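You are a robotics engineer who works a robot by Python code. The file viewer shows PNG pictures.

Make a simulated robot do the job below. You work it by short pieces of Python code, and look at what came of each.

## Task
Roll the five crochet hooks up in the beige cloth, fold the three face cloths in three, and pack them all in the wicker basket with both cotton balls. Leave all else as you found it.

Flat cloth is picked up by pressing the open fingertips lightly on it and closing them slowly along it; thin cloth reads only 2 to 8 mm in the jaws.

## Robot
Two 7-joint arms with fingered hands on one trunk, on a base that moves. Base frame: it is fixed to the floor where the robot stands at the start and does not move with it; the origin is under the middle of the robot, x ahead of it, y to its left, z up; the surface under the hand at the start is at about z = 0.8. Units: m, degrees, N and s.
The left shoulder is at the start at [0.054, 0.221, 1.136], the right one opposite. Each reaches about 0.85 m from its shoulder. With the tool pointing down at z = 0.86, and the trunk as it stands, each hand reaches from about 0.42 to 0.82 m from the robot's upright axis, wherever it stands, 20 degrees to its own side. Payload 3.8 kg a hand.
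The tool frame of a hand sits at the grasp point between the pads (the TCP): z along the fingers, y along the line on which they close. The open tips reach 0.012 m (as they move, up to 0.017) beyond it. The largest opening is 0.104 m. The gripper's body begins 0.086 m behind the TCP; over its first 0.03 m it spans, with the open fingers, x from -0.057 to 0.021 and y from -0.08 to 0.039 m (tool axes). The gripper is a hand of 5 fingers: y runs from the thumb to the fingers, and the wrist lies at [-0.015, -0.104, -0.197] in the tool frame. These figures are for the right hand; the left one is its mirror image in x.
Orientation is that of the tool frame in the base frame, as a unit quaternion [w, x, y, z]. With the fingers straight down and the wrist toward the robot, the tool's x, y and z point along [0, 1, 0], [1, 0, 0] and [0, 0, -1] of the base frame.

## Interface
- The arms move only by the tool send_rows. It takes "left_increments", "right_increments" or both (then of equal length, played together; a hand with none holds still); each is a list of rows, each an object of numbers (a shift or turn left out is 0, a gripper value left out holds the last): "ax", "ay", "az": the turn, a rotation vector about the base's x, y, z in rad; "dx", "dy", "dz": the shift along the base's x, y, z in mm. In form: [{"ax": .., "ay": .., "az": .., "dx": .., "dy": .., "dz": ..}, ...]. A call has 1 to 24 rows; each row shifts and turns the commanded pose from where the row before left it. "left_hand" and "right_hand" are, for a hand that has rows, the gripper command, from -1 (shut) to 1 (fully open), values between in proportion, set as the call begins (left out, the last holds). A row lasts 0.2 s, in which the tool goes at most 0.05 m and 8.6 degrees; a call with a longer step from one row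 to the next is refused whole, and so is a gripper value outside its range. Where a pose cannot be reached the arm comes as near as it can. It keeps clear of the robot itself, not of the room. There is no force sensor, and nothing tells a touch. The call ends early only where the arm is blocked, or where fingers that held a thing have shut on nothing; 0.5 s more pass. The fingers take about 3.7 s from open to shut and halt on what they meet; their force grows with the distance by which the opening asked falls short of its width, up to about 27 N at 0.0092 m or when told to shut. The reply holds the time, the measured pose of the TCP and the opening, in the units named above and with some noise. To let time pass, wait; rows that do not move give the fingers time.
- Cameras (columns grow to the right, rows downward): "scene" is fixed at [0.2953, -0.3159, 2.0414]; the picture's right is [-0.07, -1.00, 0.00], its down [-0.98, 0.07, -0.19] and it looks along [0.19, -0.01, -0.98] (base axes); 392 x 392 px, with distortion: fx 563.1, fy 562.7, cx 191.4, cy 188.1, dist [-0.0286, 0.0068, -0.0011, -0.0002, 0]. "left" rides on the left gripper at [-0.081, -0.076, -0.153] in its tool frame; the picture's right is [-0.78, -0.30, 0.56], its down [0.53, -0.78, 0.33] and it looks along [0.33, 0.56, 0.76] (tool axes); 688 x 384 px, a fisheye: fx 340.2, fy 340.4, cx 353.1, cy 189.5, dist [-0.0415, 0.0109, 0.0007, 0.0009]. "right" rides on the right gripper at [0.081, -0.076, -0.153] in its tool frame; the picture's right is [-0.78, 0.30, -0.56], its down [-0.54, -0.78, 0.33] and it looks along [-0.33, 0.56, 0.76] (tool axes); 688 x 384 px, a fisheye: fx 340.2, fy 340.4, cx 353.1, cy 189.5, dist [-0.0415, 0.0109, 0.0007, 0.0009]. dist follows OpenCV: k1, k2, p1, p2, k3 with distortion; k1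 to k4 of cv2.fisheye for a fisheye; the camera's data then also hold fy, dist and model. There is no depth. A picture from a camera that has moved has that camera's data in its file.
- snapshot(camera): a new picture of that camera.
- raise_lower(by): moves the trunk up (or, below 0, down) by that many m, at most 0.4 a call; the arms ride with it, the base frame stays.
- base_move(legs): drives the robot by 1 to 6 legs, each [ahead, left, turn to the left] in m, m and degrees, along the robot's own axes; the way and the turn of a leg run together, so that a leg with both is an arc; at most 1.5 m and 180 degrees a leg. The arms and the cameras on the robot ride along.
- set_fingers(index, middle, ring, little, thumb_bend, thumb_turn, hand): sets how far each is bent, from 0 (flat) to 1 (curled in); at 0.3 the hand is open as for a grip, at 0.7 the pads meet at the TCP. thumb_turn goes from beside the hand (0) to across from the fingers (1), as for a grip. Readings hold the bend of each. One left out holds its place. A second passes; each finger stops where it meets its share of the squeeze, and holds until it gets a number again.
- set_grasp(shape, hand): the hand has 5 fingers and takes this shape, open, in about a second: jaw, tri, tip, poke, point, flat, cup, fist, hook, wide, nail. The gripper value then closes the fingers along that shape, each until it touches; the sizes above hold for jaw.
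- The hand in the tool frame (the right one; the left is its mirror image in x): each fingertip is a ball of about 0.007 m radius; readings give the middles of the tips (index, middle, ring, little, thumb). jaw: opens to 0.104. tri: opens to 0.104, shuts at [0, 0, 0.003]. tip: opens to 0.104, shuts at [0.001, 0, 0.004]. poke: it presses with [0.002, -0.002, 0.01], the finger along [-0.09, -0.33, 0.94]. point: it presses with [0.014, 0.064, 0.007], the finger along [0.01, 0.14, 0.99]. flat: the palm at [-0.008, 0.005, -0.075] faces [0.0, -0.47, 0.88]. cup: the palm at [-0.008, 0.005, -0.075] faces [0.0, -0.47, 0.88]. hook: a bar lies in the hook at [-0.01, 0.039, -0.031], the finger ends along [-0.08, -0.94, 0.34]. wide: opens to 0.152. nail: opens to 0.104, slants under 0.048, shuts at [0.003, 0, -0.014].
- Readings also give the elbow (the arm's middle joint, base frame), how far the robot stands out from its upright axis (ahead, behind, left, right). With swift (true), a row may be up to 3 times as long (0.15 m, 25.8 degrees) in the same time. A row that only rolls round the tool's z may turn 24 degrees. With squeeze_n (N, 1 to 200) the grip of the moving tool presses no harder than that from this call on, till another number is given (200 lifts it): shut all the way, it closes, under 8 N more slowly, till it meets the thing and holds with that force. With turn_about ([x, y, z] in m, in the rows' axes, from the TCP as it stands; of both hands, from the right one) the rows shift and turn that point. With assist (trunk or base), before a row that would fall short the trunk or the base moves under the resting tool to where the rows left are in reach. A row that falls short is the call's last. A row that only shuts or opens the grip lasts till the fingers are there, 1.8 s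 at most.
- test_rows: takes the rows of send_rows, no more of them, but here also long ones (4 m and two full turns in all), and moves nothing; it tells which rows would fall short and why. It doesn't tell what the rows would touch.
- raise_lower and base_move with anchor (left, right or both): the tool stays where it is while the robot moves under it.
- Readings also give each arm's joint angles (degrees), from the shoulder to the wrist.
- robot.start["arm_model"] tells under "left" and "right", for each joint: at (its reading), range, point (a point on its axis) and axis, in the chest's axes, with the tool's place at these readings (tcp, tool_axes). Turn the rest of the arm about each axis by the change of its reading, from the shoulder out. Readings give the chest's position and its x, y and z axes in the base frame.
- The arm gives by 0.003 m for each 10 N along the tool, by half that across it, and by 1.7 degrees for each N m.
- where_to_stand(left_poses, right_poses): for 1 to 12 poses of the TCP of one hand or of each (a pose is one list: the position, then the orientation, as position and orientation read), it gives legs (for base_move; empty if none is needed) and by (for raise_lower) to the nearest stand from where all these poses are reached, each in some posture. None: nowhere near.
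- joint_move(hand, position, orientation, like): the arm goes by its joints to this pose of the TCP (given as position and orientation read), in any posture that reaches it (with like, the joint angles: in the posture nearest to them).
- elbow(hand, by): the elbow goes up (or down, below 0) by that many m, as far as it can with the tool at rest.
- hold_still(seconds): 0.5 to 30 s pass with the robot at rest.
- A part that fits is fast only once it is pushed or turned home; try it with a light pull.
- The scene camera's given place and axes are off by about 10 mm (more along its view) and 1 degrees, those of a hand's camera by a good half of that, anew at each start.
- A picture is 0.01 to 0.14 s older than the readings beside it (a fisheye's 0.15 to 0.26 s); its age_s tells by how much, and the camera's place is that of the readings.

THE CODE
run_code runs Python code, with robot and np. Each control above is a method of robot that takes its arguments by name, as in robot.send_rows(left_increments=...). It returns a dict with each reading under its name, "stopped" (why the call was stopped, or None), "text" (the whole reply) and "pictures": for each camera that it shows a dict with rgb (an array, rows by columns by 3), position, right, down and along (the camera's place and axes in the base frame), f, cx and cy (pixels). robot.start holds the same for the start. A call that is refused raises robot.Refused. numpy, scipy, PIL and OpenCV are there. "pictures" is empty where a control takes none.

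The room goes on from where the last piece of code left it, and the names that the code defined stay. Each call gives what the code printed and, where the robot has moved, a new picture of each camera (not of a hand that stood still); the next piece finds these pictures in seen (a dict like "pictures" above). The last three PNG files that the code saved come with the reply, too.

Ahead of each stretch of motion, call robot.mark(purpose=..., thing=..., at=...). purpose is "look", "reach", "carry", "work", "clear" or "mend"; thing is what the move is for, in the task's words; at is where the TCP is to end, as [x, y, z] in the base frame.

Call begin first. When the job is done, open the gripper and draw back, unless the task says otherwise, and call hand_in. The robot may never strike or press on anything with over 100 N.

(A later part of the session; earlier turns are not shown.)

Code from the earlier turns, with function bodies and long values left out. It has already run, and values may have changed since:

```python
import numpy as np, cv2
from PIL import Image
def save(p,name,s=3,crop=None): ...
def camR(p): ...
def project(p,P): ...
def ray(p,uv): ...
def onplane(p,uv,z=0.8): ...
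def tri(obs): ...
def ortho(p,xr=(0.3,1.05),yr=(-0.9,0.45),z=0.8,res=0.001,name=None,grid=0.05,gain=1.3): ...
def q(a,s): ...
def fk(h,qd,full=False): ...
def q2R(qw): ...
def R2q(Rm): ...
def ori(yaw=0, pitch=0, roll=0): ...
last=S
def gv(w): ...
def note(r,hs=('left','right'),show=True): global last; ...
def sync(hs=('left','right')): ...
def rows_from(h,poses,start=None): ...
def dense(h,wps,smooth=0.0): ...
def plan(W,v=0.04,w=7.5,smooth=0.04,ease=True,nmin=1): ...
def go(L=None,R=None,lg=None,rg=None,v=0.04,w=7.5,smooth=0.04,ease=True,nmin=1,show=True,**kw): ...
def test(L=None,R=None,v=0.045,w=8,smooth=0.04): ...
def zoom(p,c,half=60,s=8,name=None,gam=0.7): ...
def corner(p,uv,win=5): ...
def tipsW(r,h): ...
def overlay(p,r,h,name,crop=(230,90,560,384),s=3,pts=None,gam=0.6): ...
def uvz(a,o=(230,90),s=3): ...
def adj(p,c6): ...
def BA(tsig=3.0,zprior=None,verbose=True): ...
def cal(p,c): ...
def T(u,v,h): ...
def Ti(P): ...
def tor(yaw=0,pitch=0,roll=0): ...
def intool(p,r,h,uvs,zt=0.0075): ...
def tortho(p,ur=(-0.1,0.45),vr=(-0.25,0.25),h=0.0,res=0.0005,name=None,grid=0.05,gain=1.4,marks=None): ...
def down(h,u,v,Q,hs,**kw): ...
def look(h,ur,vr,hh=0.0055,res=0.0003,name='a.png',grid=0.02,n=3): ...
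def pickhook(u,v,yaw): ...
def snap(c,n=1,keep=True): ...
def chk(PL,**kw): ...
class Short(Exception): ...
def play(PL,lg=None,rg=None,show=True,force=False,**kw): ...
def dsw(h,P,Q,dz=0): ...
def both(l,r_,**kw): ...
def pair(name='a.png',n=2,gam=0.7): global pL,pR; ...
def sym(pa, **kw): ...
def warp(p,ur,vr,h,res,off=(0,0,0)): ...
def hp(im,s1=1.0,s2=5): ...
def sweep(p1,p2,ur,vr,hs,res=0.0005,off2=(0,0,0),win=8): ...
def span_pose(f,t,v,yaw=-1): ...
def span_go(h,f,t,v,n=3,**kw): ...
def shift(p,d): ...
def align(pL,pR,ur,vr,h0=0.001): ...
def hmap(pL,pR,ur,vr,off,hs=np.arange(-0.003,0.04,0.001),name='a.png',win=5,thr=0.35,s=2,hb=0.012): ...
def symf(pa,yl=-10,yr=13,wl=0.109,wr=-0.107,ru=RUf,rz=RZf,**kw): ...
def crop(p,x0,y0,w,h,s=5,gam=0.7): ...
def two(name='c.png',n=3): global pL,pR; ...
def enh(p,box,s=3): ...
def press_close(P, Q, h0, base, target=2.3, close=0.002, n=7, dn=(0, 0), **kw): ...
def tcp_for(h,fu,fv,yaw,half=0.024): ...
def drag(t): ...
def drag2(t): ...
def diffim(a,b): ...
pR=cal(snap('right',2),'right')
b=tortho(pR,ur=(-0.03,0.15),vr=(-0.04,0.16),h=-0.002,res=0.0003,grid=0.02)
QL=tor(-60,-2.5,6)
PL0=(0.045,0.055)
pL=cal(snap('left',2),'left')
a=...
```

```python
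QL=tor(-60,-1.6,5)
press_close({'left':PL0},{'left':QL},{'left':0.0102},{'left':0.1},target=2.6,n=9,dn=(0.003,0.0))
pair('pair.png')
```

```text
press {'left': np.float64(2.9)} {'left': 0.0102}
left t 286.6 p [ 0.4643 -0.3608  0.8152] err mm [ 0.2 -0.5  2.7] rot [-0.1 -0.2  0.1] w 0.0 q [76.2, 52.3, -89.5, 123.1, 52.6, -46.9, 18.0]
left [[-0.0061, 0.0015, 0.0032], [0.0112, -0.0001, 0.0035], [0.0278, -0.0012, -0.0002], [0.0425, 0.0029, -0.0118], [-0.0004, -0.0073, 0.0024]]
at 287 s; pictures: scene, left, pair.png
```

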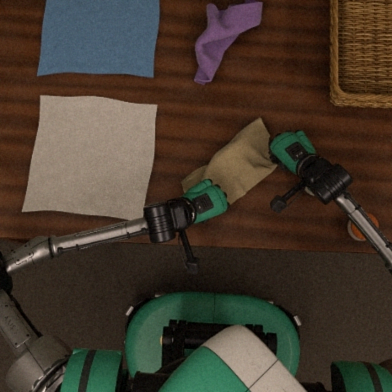

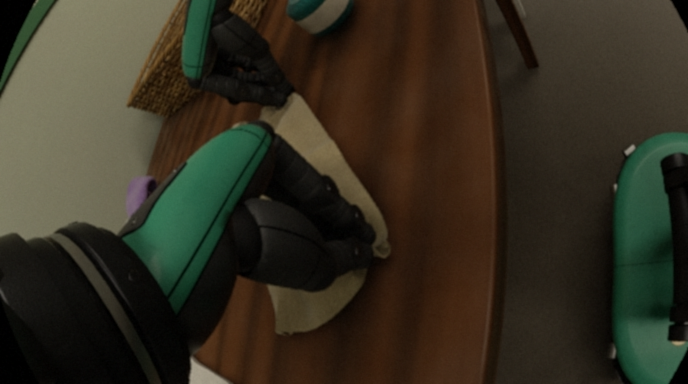

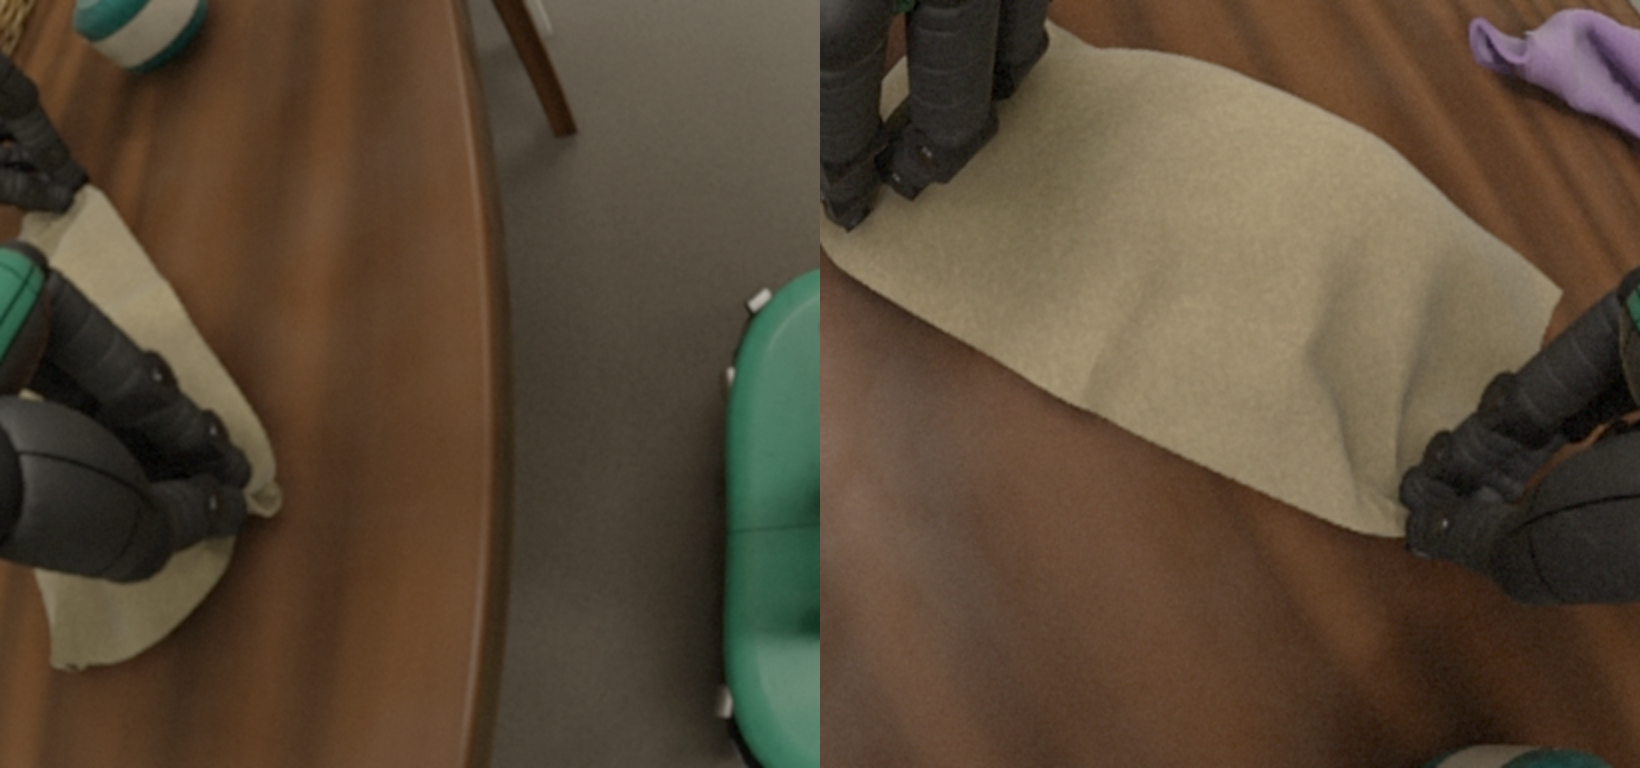

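```python
robot.mark(purpose='mend',thing='beige cloth',at=T(0.215,-0.07,0.10).tolist())
go(L=[(T(0.050,0.055,0.04),tor(-60,-1.6,4)),(T(0.078,0.072,0.08),tor(-63,-1,2)),(T(0.118,0.098,0.098),tor(-66,0,0))],R=[(T(0.161,-0.095,0.04),tor(34,-2)),(T(0.183,-0.084,0.085),tor(31,0)),(T(0.218,-0.063,0.108),tor(28,2))],v=0.018,smooth=0.02)
for h in ('left','right'): print(h,last[h+'_fingertips'][4])
pL=cal(snap('left',3),'left'); pR=cal(snap('right',3),'right')
Image.fromarray(np.hstack([crop(pL,250,0,330,384,s=2),crop(pR,50,0,450,384,s=2)])).save('c.png')
```

```text
left t 289.3 p [ 0.5417 -0.3251  0.9002] err mm [ 0.6 -0.4  0.2] rot [ 0.  -0.2 -0.1] w 0.0 q [86.8, 52.9, -82.1, 107.5, 91.2, -54.4, -14.7]
right t 289.3 p [ 0.6189 -0.497   0.9107] err mm [0.3 0.6 0.7] rot [-0.  -0.1  0.1] w 0.0 q [62.6, 26.8, -45.1, 92.7, 46.1, -80.2, 15.9]
left [0.0032, 0.0022, -0.0003]
right [0.0004, -0.0059, 0.004]
at 290 s; pictures: scene, right, left, c.png
```

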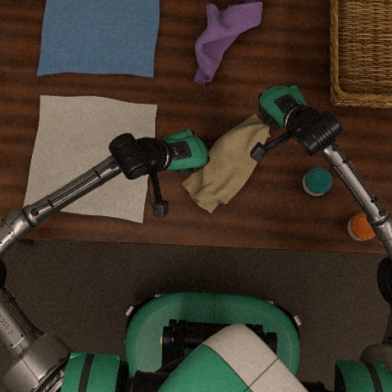

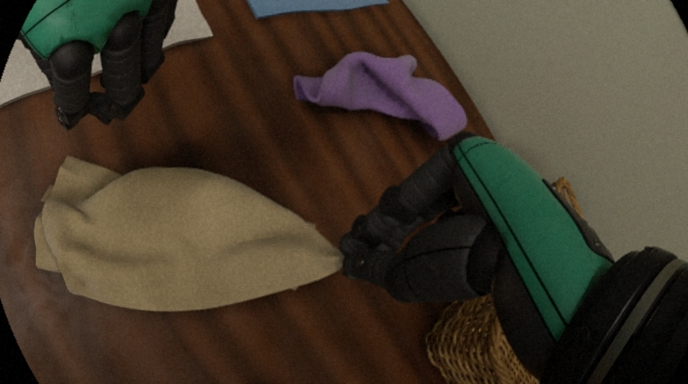

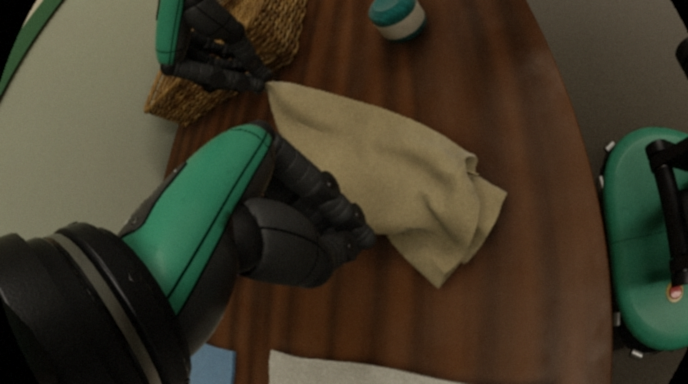

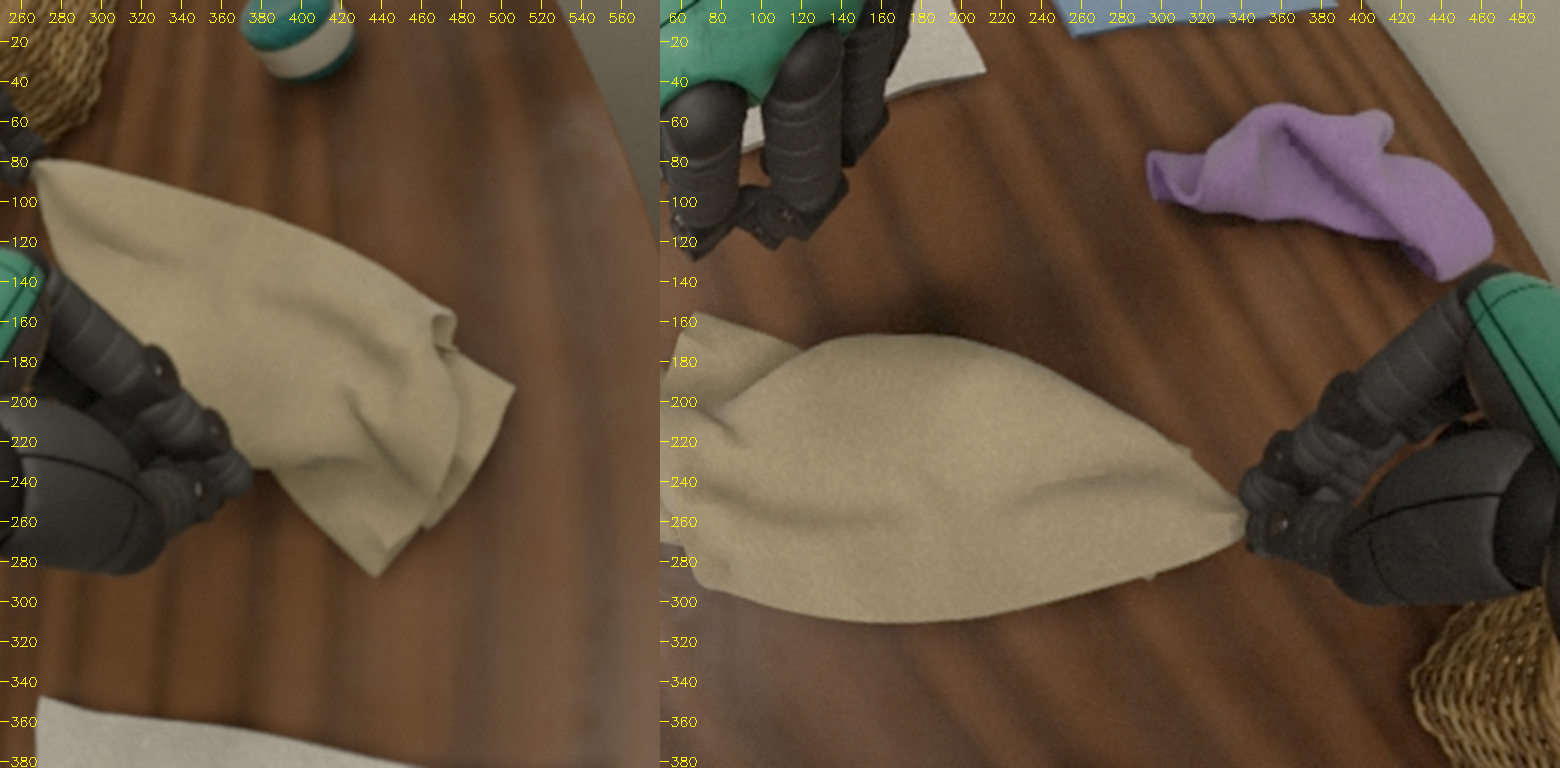

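```python
pL=cal(snap('left',6),'left'); pR=cal(snap('right',6),'right'); s=cal(snap('scene',8),'scene')
Image.fromarray(np.hstack([crop(pL,370,110,150,190,s=4.5)[:855],crop(pR,10,135,150,190,s=4.5)[:855]])).save('c.png')
tortho(s,ur=(0.0,0.32),vr=(-0.16,0.18),h=0.015,res=0.0004,grid=0.02,name='s.png')
```

```text
at 290 s; pictures: c.png, s.png
```

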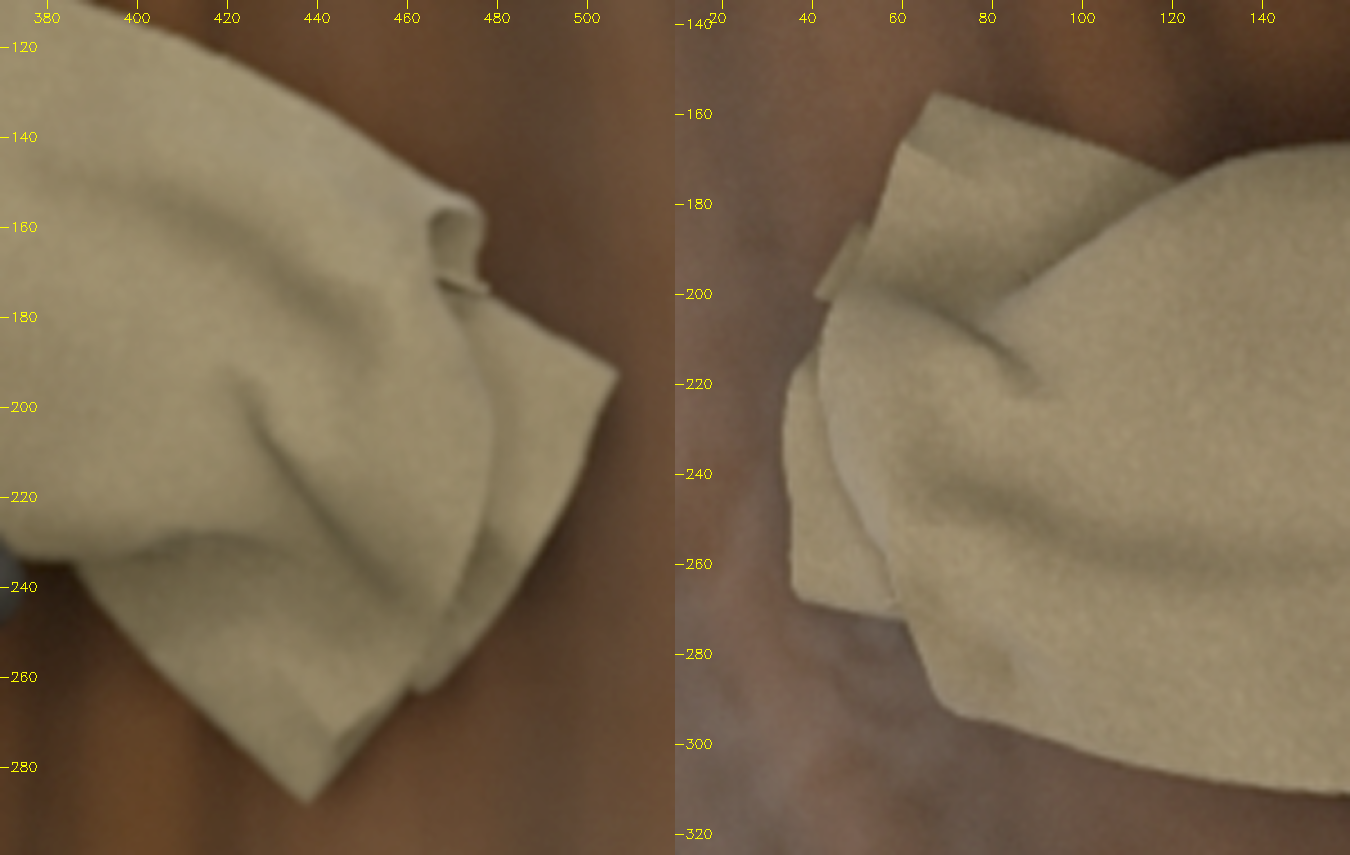

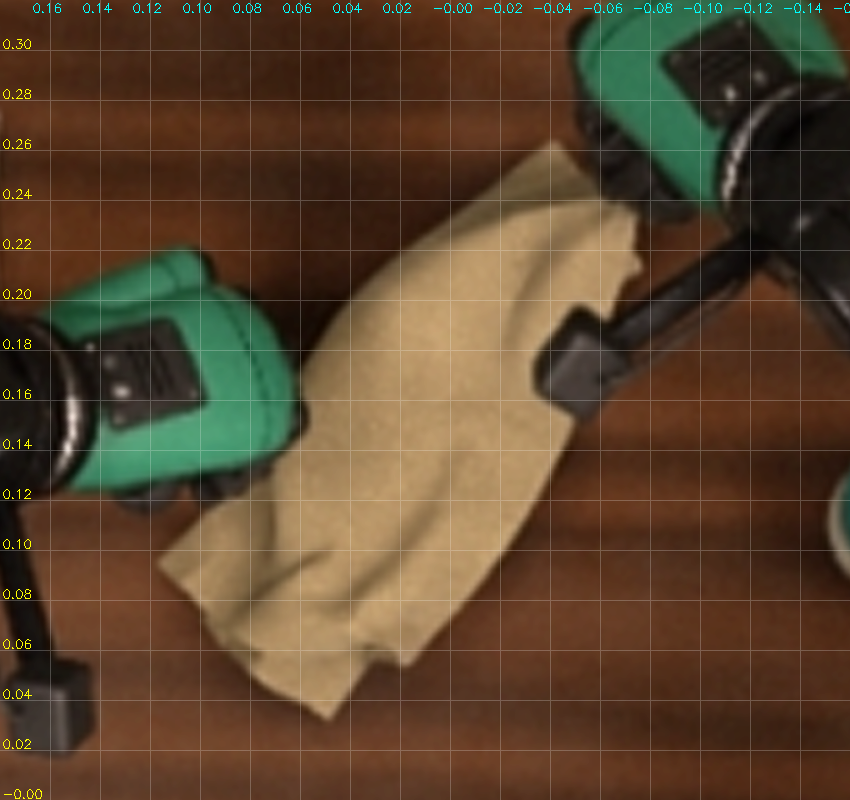

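```python
pRs=shift(pR,(0.005,0.003,0.0075)); sS=shift(s,(0.004,0.001,0))
def spx(u,v,h=0.015): return tuple(project(s,T(u,v,h)[None])[0])
for nm,obs in [('curl top',[(pL,(473,154)),(pRs,(70,292))]),('curl top+scene',[(pL,(473,154)),(pRs,(70,292)),(sS,spx(0.054,0.018))]),('inner corner',[(pL,(507,193)),(pRs,(36,266))]),('far corner',[(pL,(438,288)),(pRs,(67,155))]),('far corner2',[(pL,(446,272)),(pRs,(60,167))]),('flap end',[(pL,(465,263)),(pRs,(41,200))]),('side arch',[(pL,(478,210)),(pRs,(45,235))])]:
    X,e=tri(obs); print(nm,Ti(X).round(4),np.round(e,4))
# the tail's edge: points along it in the left view against the edge in the right view
eL=[(455,147),(430,131),(400,115),(370,103),(340,92),(310,84)]
eR=np.array([(72,293),(100,301),(130,308),(160,311),(200,309),(240,301),(280,292),(320,278),(340,269)],float)
tt=np.linspace(0,len(eR)-1,200); ER=np.c_[np.interp(tt,np.arange(len(eR)),eR[:,0]),np.interp(tt,np.arange(len(eR)),eR[:,1])]
for a in eL:
    res=[tri([(pL,a),(pRs,tuple(b))]) for b in ER]; i=int(np.argmin([sum(r_[1]) for r_ in res])); print(a,Ti(res[i][0]).round(3),np.round(res[i][1],4))
```

```text
curl top [0.0607 0.0201 0.0206] [0.0009 0.0009]
curl top+scene [0.0596 0.0197 0.0193] [0.0022 0.0002 0.0022]
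inner corner [0.04   0.0526 0.007 ] [0.0005 0.0005]
far corner [0.1018 0.1198 0.0059] [0.0003 0.0003]
far corner2 [0.0926 0.109  0.0137] [0.0007 0.0007]
flap end [0.0721 0.0988 0.0103] [0.0069 0.0069]
side arch [0.0618 0.0656 0.0193] [0.0011 0.0011]
(455, 147) [ 0.082 -0.001 -0.001] [0.0001 0.0001]
(430, 131) [ 0.1   -0.016  0.012] [0.0001 0.0001]
(400, 115) [ 0.12  -0.029  0.031] [0.0001 0.0001]
(370, 103) [ 0.142 -0.04   0.046] [0.0001 0.0001]
(340, 92) [ 0.161 -0.048  0.066] [0.0001 0.0001]
(310, 84) [ 0.184 -0.056  0.083] [0.0001 0.0001]
at 290 s; pictures: none, as the robot has not moved
```

```python
robot.mark(purpose='mend',thing='beige cloth',at=T(0.051,0.056,0.011).tolist())
QL=tor(-18,-1,3)
go(L=[(T(0.075,0.075,0.075),tor(-42,-1,2)),(T(0.049,0.056,0.036),QL)],v=0.025)
pL=cal(snap('left',2),'left')
a=tortho(pL,ur=(-0.01,0.17),vr=(-0.04,0.16),h=0.007,res=0.0003,grid=0.02,marks=[Ti(t) for t in tipsW(last,'left')],name='o.png')
```

```text
left t 291.7 p [ 0.4675 -0.3581  0.8381] err mm [ 0.4 -1.   0.1] rot [-0.   0.1  0.3] w 0.0 q [77.3, 44.4, -89.3, 128.8, 32.5, -77.2, 70.9]
at 292 s; pictures: scene, left, o.png
```

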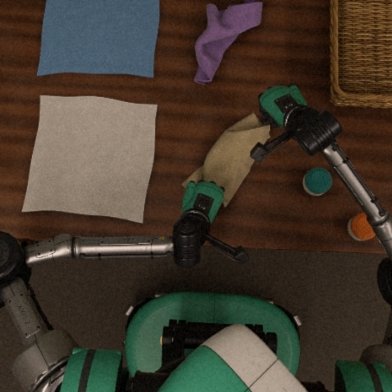

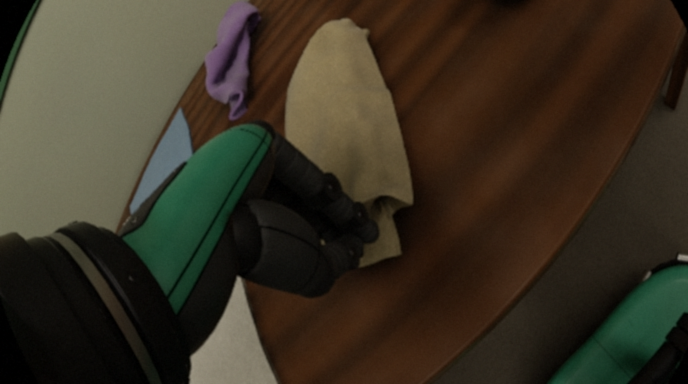

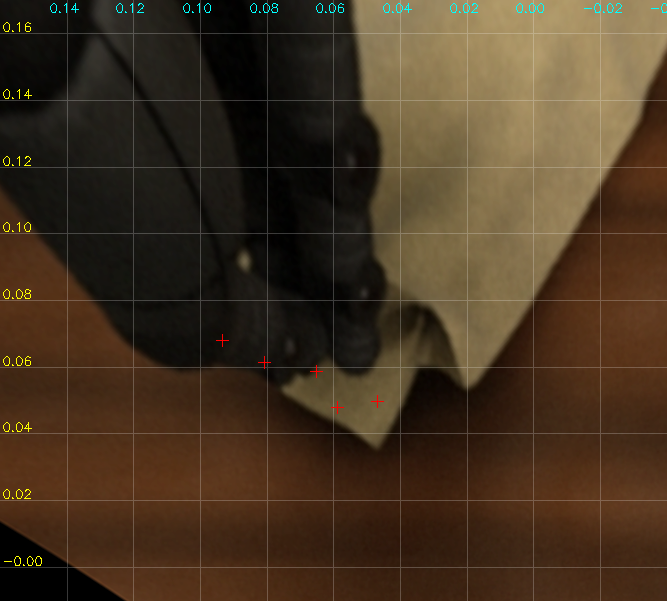

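```python
pR=cal(snap('right',4),'right'); s=cal(snap('scene',8),'scene')
print(last['right_fingertips'])
Image.fromarray(crop(pR,0,0,688,384,s=2)).save('c.png')
tortho(s,ur=(0.0,0.32),vr=(-0.16,0.18),h=0.015,res=0.0004,grid=0.02,name='s.png')
```

```text
[[0.0066, -0.0012, 0.0033], [-0.0103, 0.0012, 0.0065], [-0.0283, 0.0004, 0.0006], [-0.0423, 0.0018, -0.012], [-0.0015, 0.0014, 0.0007]]
at 293 s; pictures: c.png, s.png
```

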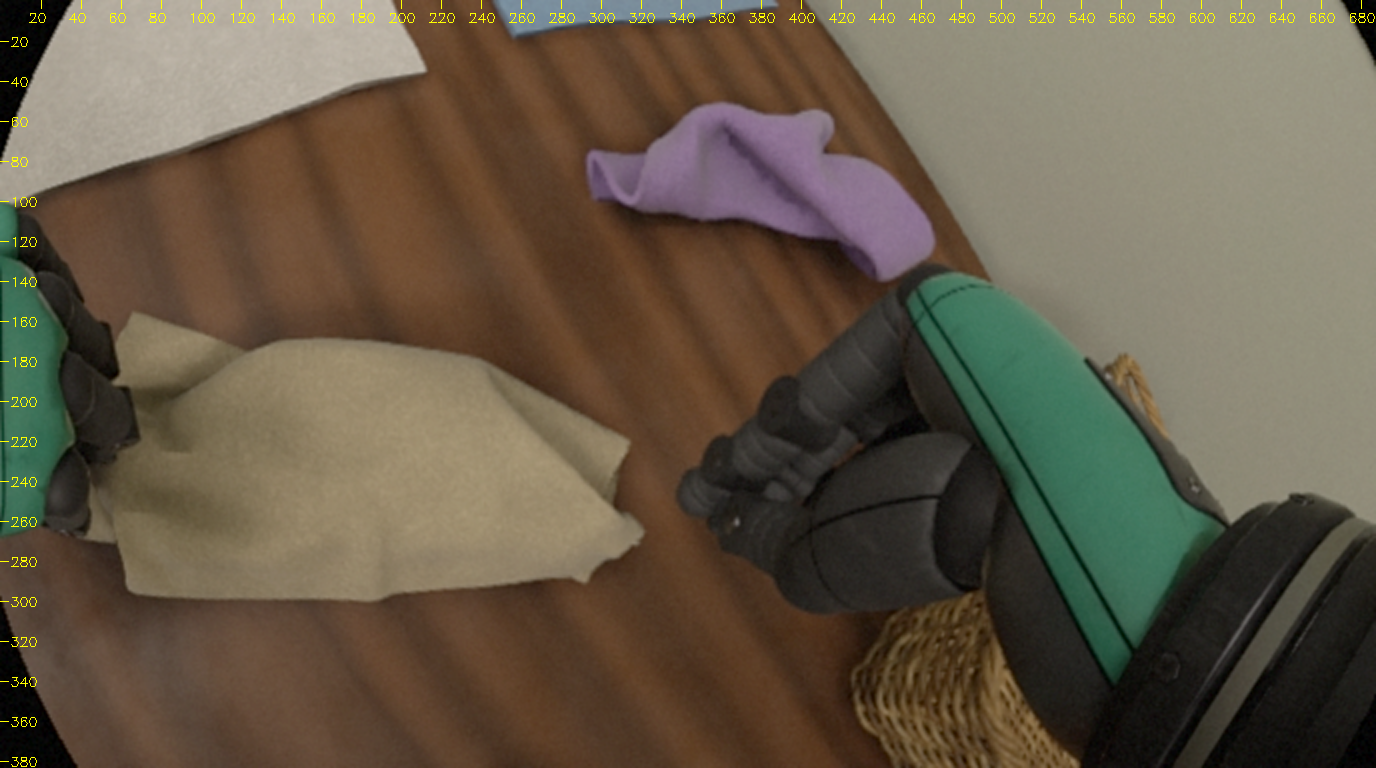

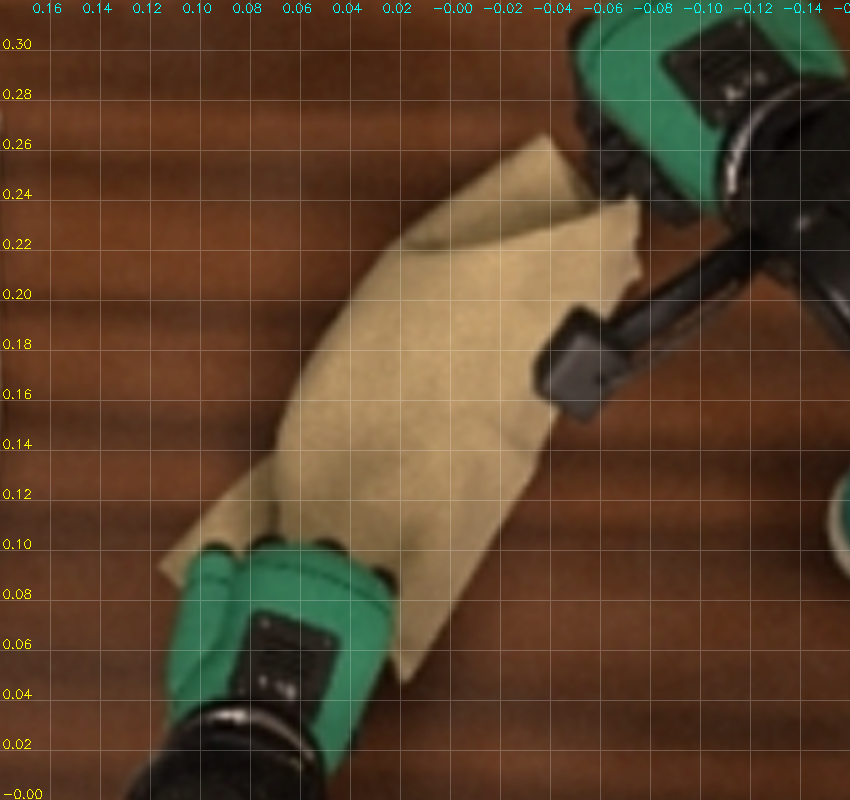

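```python
robot.mark(purpose='mend',thing='roll of crochet hooks',at=T(0.153,0.012,0.008).tolist())
Qg=tor(52,-1)
go(L=[(T(0.05,0.10,0.07),tor(-20,-2)),(T(0.08,0.24,0.085),tor(-15,-4))],R=[(T(0.19,-0.04,0.10),tor(38,1)),(T(0.153,0.011,0.062),Qg)],rg=1,v=0.018,nmin=15,squeeze_n=4)
p=look('right',(0.03,0.28),(-0.10,0.14),hh=0.006,res=0.0003,name='o.png')
```

```text
left t 296.4 p [ 0.5228 -0.1797  0.8866] err mm [ 0.4 -0.8 -0.4] rot [ 0.4  0.  -0.1] w 0.0 q [77.6, 82.1, -80.1, 132.8, 51.2, -52.9, 47.2]
right t 296.4 p [ 0.5641 -0.4154  0.8645] err mm [0.  0.2 0.5] rot [-0.2  0.  -0.5] w 0.0969 q [55.3, 25.6, -49.2, 99.2, 52.0, -72.4, 0.5]
at 297 s; pictures: scene, right, left, o.png
```

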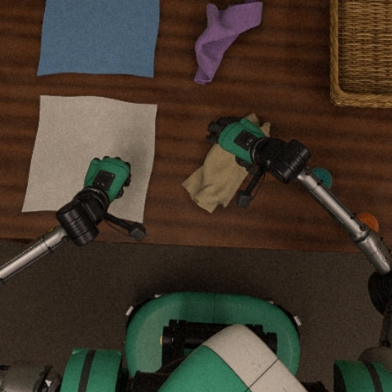

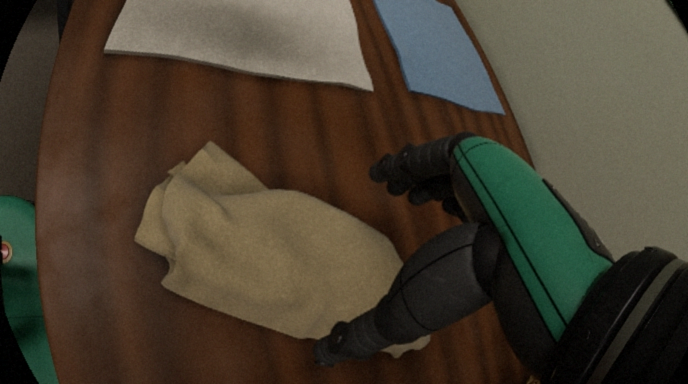

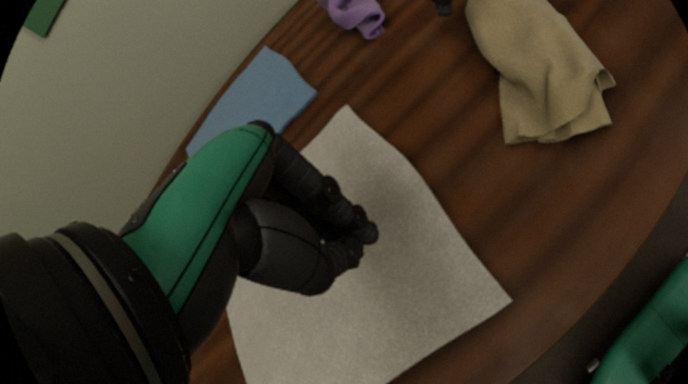

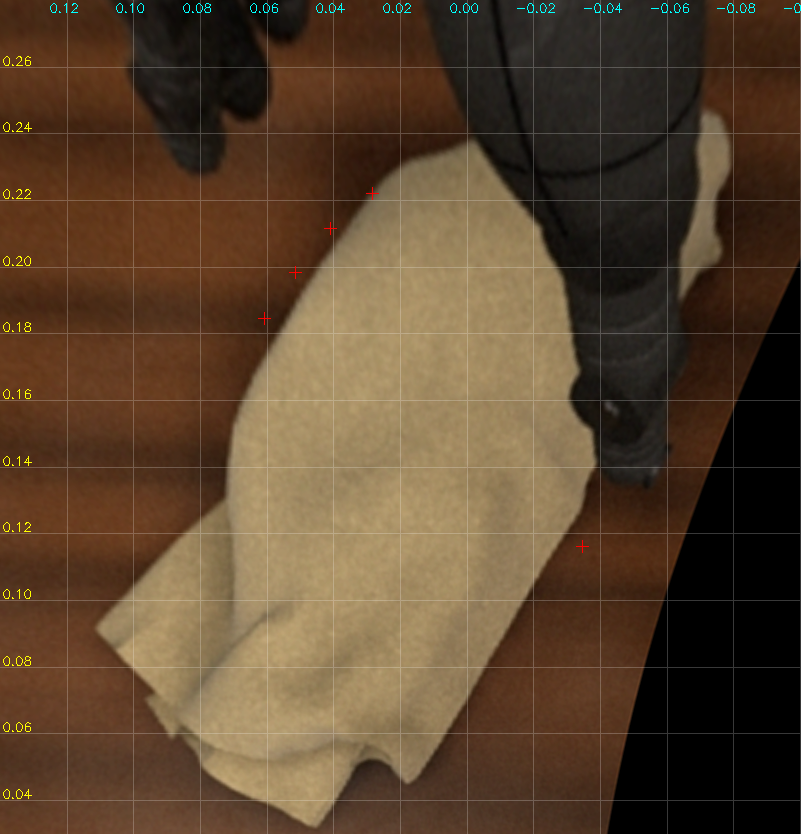

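```python
play({'right':[(T(0.154,0.012,h),Qg) for h in (0.048,0.030,0.016,0.008)]},show=False)
play({'right':[(T(0.154,0.012,0.007),Qg)]*8},rg=gv(0.052),squeeze_n=8)
print(last['right_fingertips'])
n=11; tt=(1-np.cos(np.linspace(0,np.pi,n+1)[1:]))/2
play({'right':[(T(0.154-0.014*t,0.012+0.002*t,0.007+0.0015*t),tor(52-55*t,-1)) for t in tt]})
print(last['right_fingertips'])
two()
s=cal(snap('scene',6),'scene'); b=tortho(s,ur=(0.02,0.28),vr=(-0.2,0.2),h=0.012,res=0.0004,grid=0.02,name='s.png')
```

```text
right t 301.6 p [ 0.5656 -0.4143  0.8117] err mm [0.4 0.4 2.7] rot [-0.4 -0.3 -0.4] w 0.0432 q [51.0, 25.4, -51.2, 95.7, 49.1, -66.0, -2.1]
[[0.0057, 0.0272, 0.0041], [-0.0108, 0.0299, 0.004], [-0.0276, 0.0265, 0.0003], [-0.0425, 0.0269, -0.0127], [0.0006, -0.0279, 0.0026]]
right t 304.3 p [ 0.552  -0.4103  0.8126] err mm [0.4 0.6 2.1] rot [-0.1  0.  -0.2] w 0.0429 q [44.9, 14.4, -53.6, 102.5, 6.0, -91.2, 56.8]
[[0.0055, 0.0258, 0.0026], [-0.0108, 0.0299, 0.004], [-0.0276, 0.0265, 0.0003], [-0.0417, 0.0253, -0.0118], [-0.0006, -0.0304, 0.003]]
at 305 s; pictures: scene, right, c.png, s.png
```

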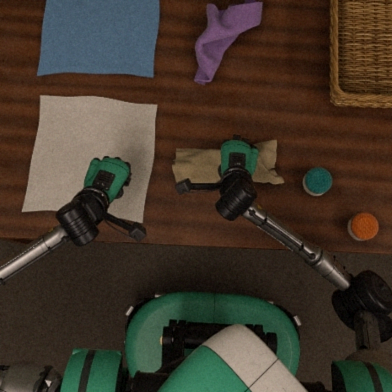

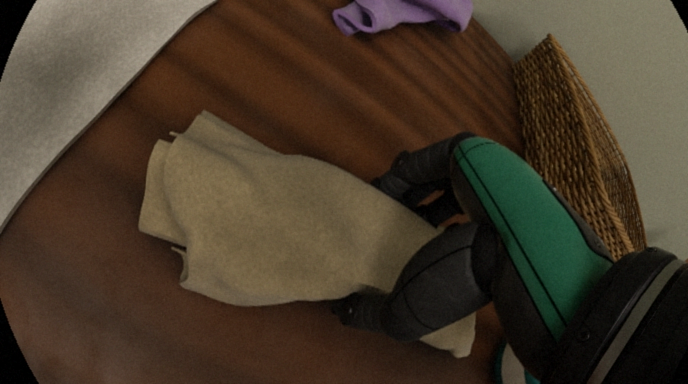

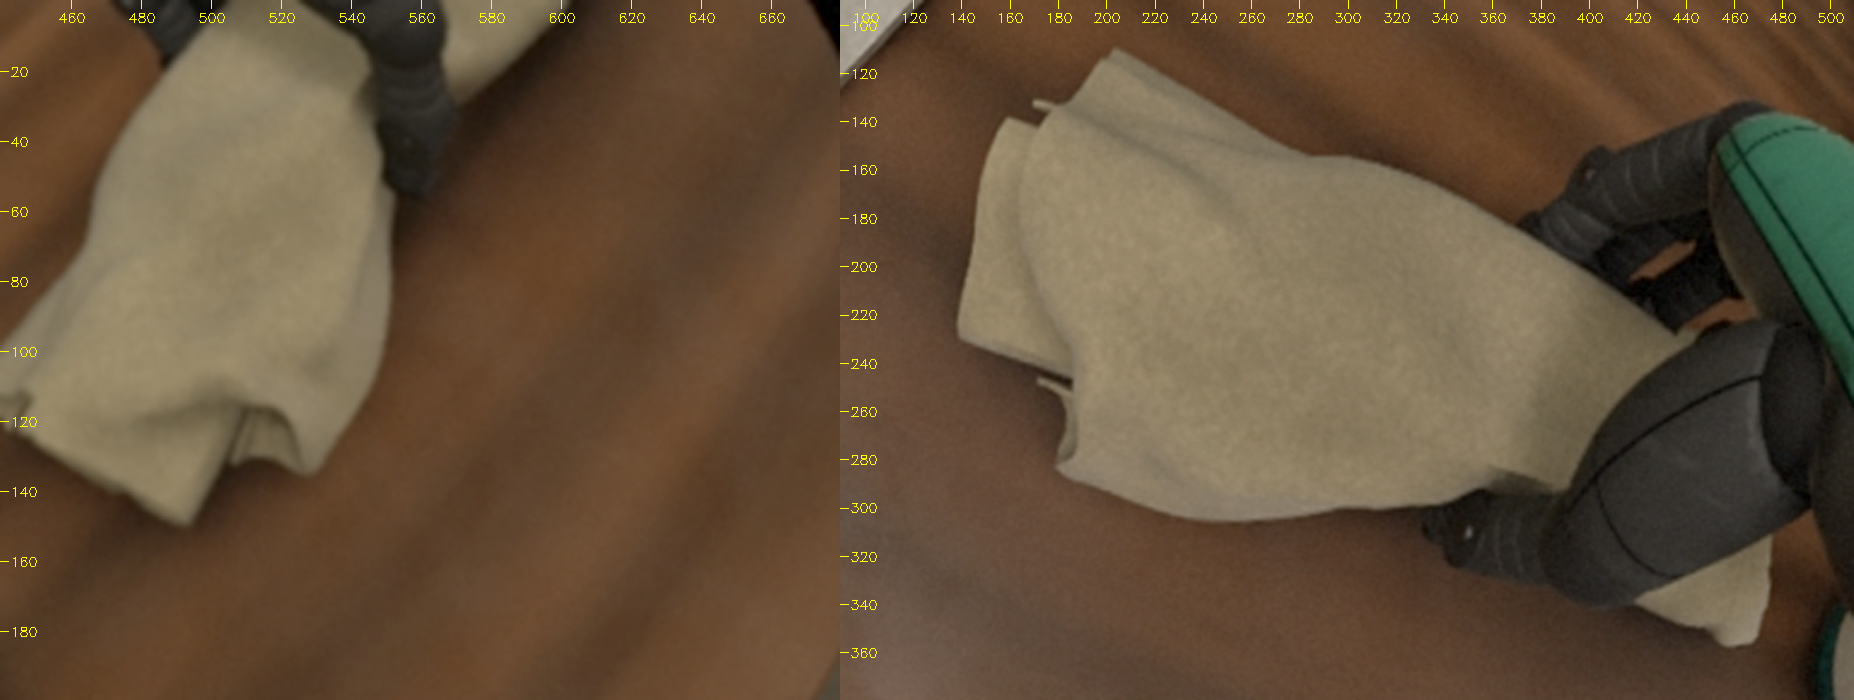

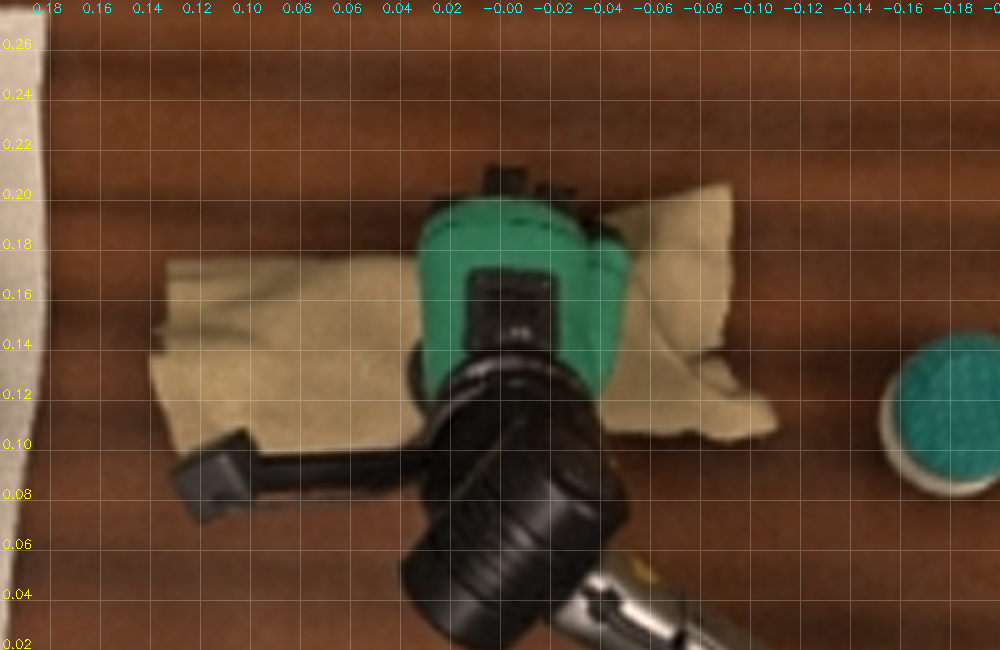

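```python
robot.mark(purpose='mend',thing='beige cloth',at=T(0.11,-0.10,0.06).tolist())
play({'right':[(T(0.140,0.014,h),tor(-3,-1)) for h in (0.010,0.012,0.017,0.027,0.042,0.060,0.078)]},rg=gv(0.075),squeeze_n=200,show=False)
QL=tor(-10,-2); QR=tor(14,-2)
go(L=[(T(0.09,0.18,0.08),tor(-12,-3)),(T(0.10,0.125,0.068),QL)],R=[(T(0.13,-0.04,0.088),tor(6,-1)),(T(0.11,-0.10,0.064),QR)],lg=gv(0.036),rg=gv(0.036),v=0.025,nmin=7)
pair('pair.png',n=4)
s=cal(snap('scene',6),'scene'); b=tortho(s,ur=(0.02,0.28),vr=(-0.2,0.2),h=0.012,res=0.0004,grid=0.02,name='s.png')
```

```text
left t 308.5 p [ 0.5279 -0.2971  0.8698] err mm [ 1.1 -1.6 -0.2] rot [0.1 0.1 0.2] w 0.0351 q [81.0, 55.5, -84.9, 126.3, 40.7, -70.9, 67.7]
right t 308.5 p [ 0.5073 -0.5191  0.8666] err mm [0.7 0.7 0.6] rot [-0.   0.1 -0.1] w 0.0367 q [36.8, 37.3, -36.5, 123.7, 28.1, -85.0, 35.8]
at 308 s; pictures: scene, right, left, pair.png, s.png
```

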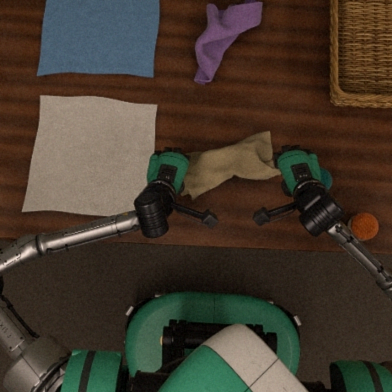

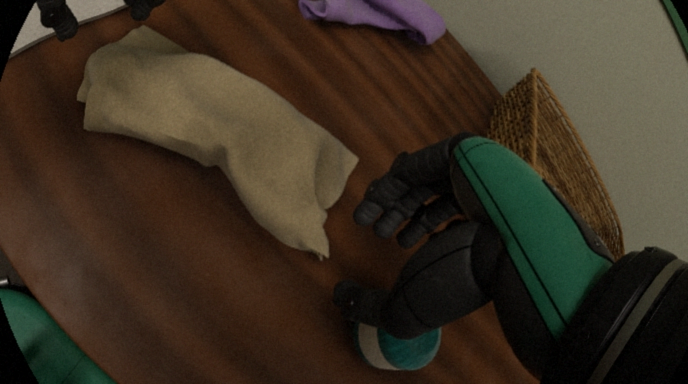

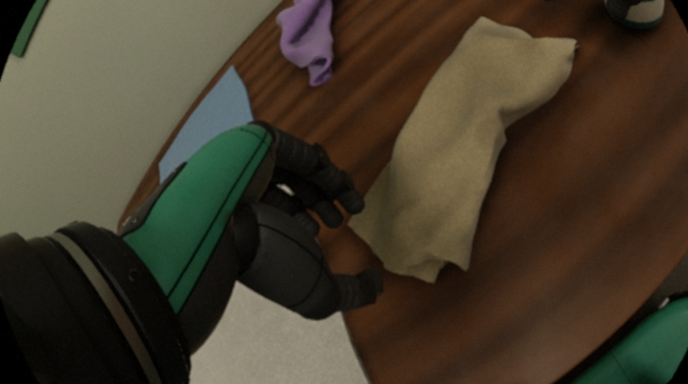

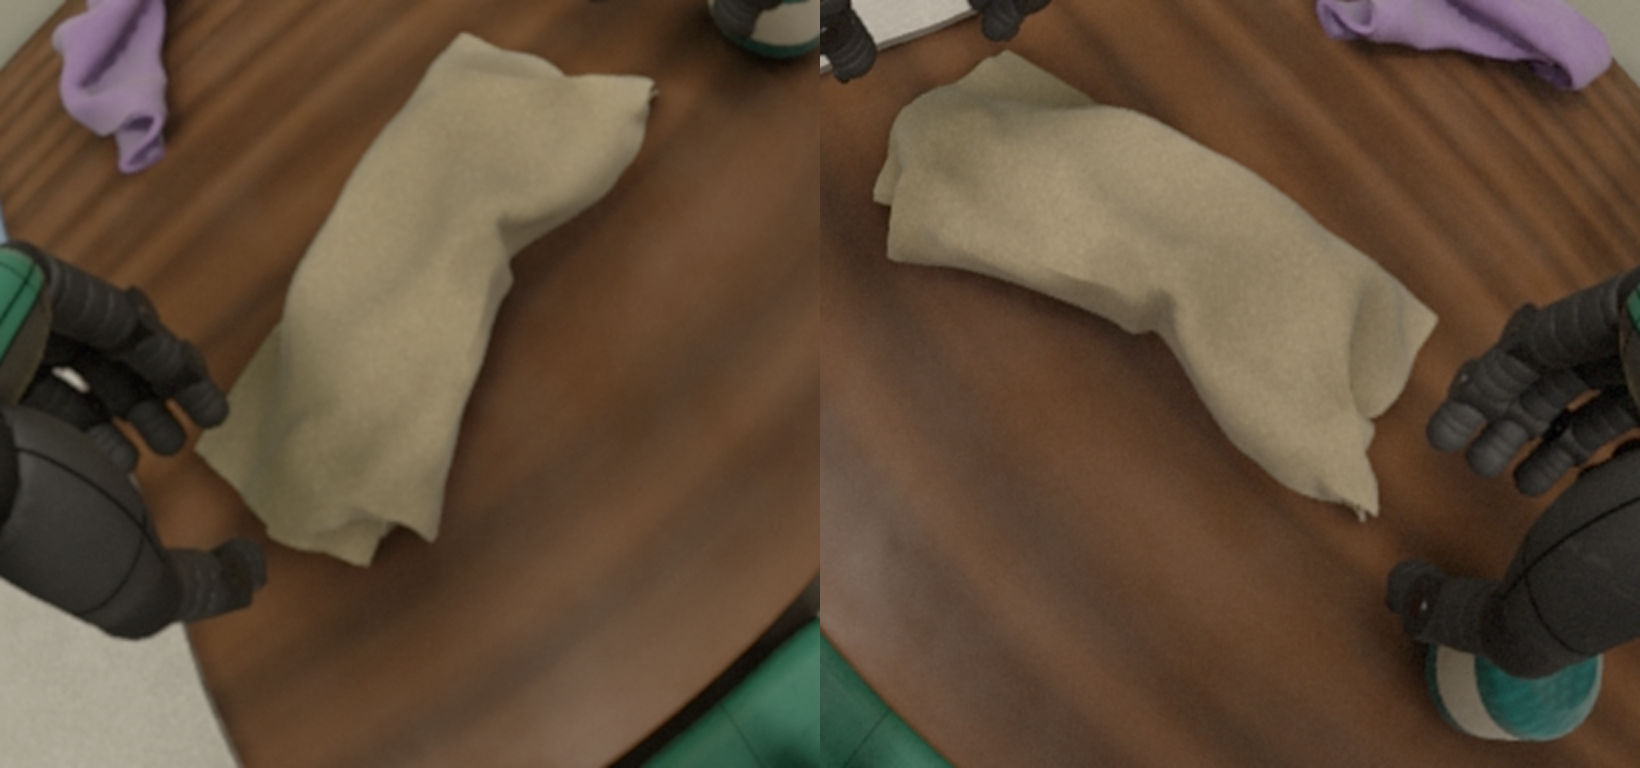

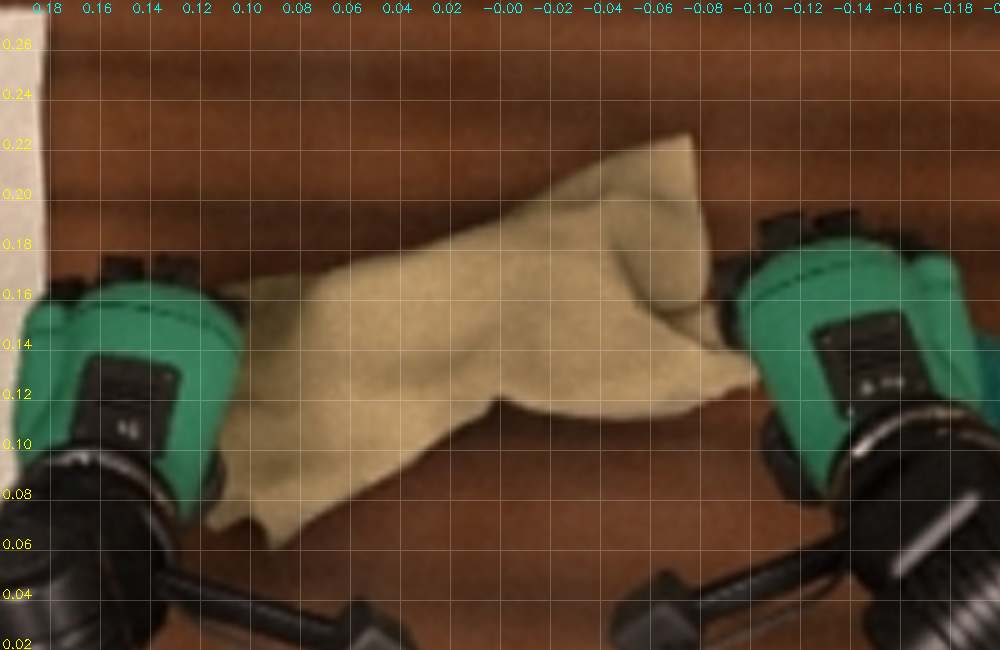

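```python
pL=cal(snap('left',12),'left'); pR=cal(snap('right',12),'right')
pRs=shift(pR,(0.0055,0.003,0.0055))
for nm,a,b in [('Rcorner',(577,41),(328,257)),('Rfar',(482,16.5),(358,159)),('Lskirt',(466.5,270.5),(84.5,129)),('Linner',(432.5,282),(77.5,99)),('Lfar',(348,225),(143,26)),('notch',(499,109),(223,146))]:
    X,e=tri([(pL,a),(pRs,b)]); print(nm,Ti(X).round(4),np.round(e,4))
H,Cm=hmap(pL,pR,(0.05,0.23),(-0.11,0.14),(-0.0055,-0.003,-0.0055),hs=np.arange(-0.003,0.07,0.001),name='h.png',win=5,thr=0.3,hb=0.02)
```

```text
Rcorner [ 0.1333 -0.1005  0.0098] [0.0004 0.0004]
Rfar [ 0.2229 -0.0708  0.0144] [0.0005 0.0005]
Lskirt [0.0628 0.0888 0.0126] [0.0005 0.0005]
Linner [0.0699 0.1105 0.0175] [0.0006 0.0006]
Lfar [0.1515 0.1429 0.0168] [0.0015 0.0015]
notch [0.1164 0.0052 0.0453] [0.0006 0.0006]
at 308 s; pictures: h.png
```

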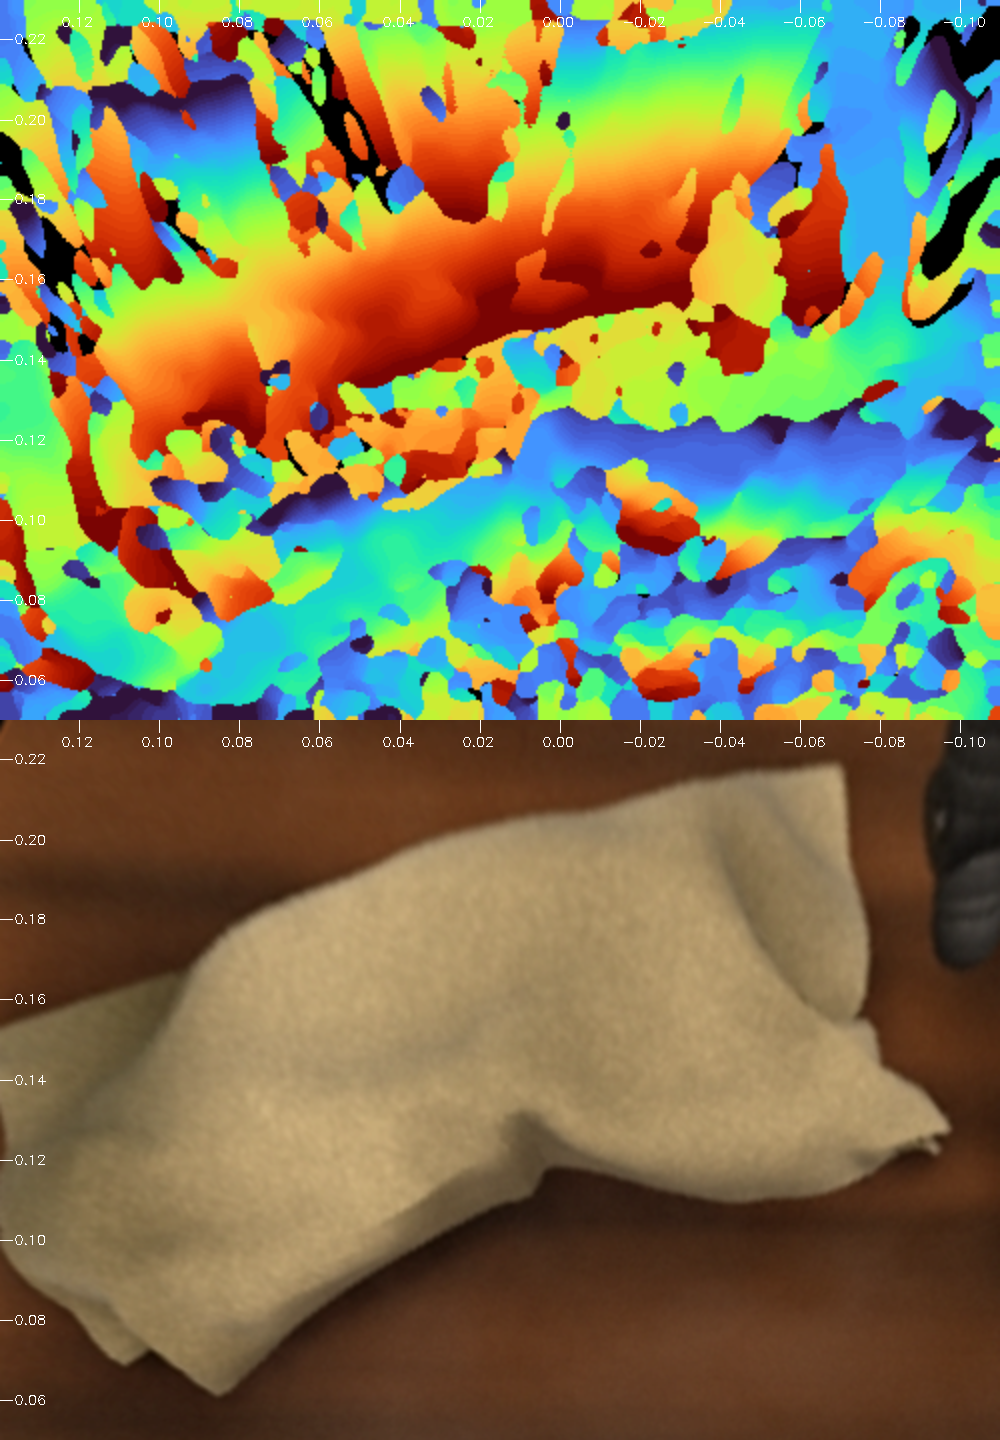

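```python
robot.mark(purpose='mend',thing='beige cloth',at=T(0.102,-0.074,0.003).tolist())
QR=tor(20,-2.5); PR0=(0.102,-0.074)
play({'right':[(T(0.107,-0.088,0.058),tor(17,-2.3)),(T(0.103,-0.076,0.047),tor(19,-2.5)),(T(*PR0,0.032),QR),(T(*PR0,0.018),QR),(T(*PR0,0.009),QR)]})
pR=cal(snap('right',2),'right'); pL=cal(snap('left',2),'left')
b=tortho(pR,ur=(0.04,0.22),vr=(-0.14,0.06),h=0.002,res=0.0003,grid=0.02,marks=[Ti(t) for t in tipsW(last,'right')])
Image.fromarray(np.hstack([crop(pL,440,0,200,200,s=3)[:598],b[:598]])).save('o.png')
```

```text
right t 309.8 p [ 0.5022 -0.4926  0.8112] err mm [0.  0.4 0.2] rot [-0.2  0.3 -0.4] w 0.0367 q [32.9, 37.0, -42.3, 120.2, 24.3, -75.1, 33.4]
at 310 s; pictures: scene, right, o.png
```

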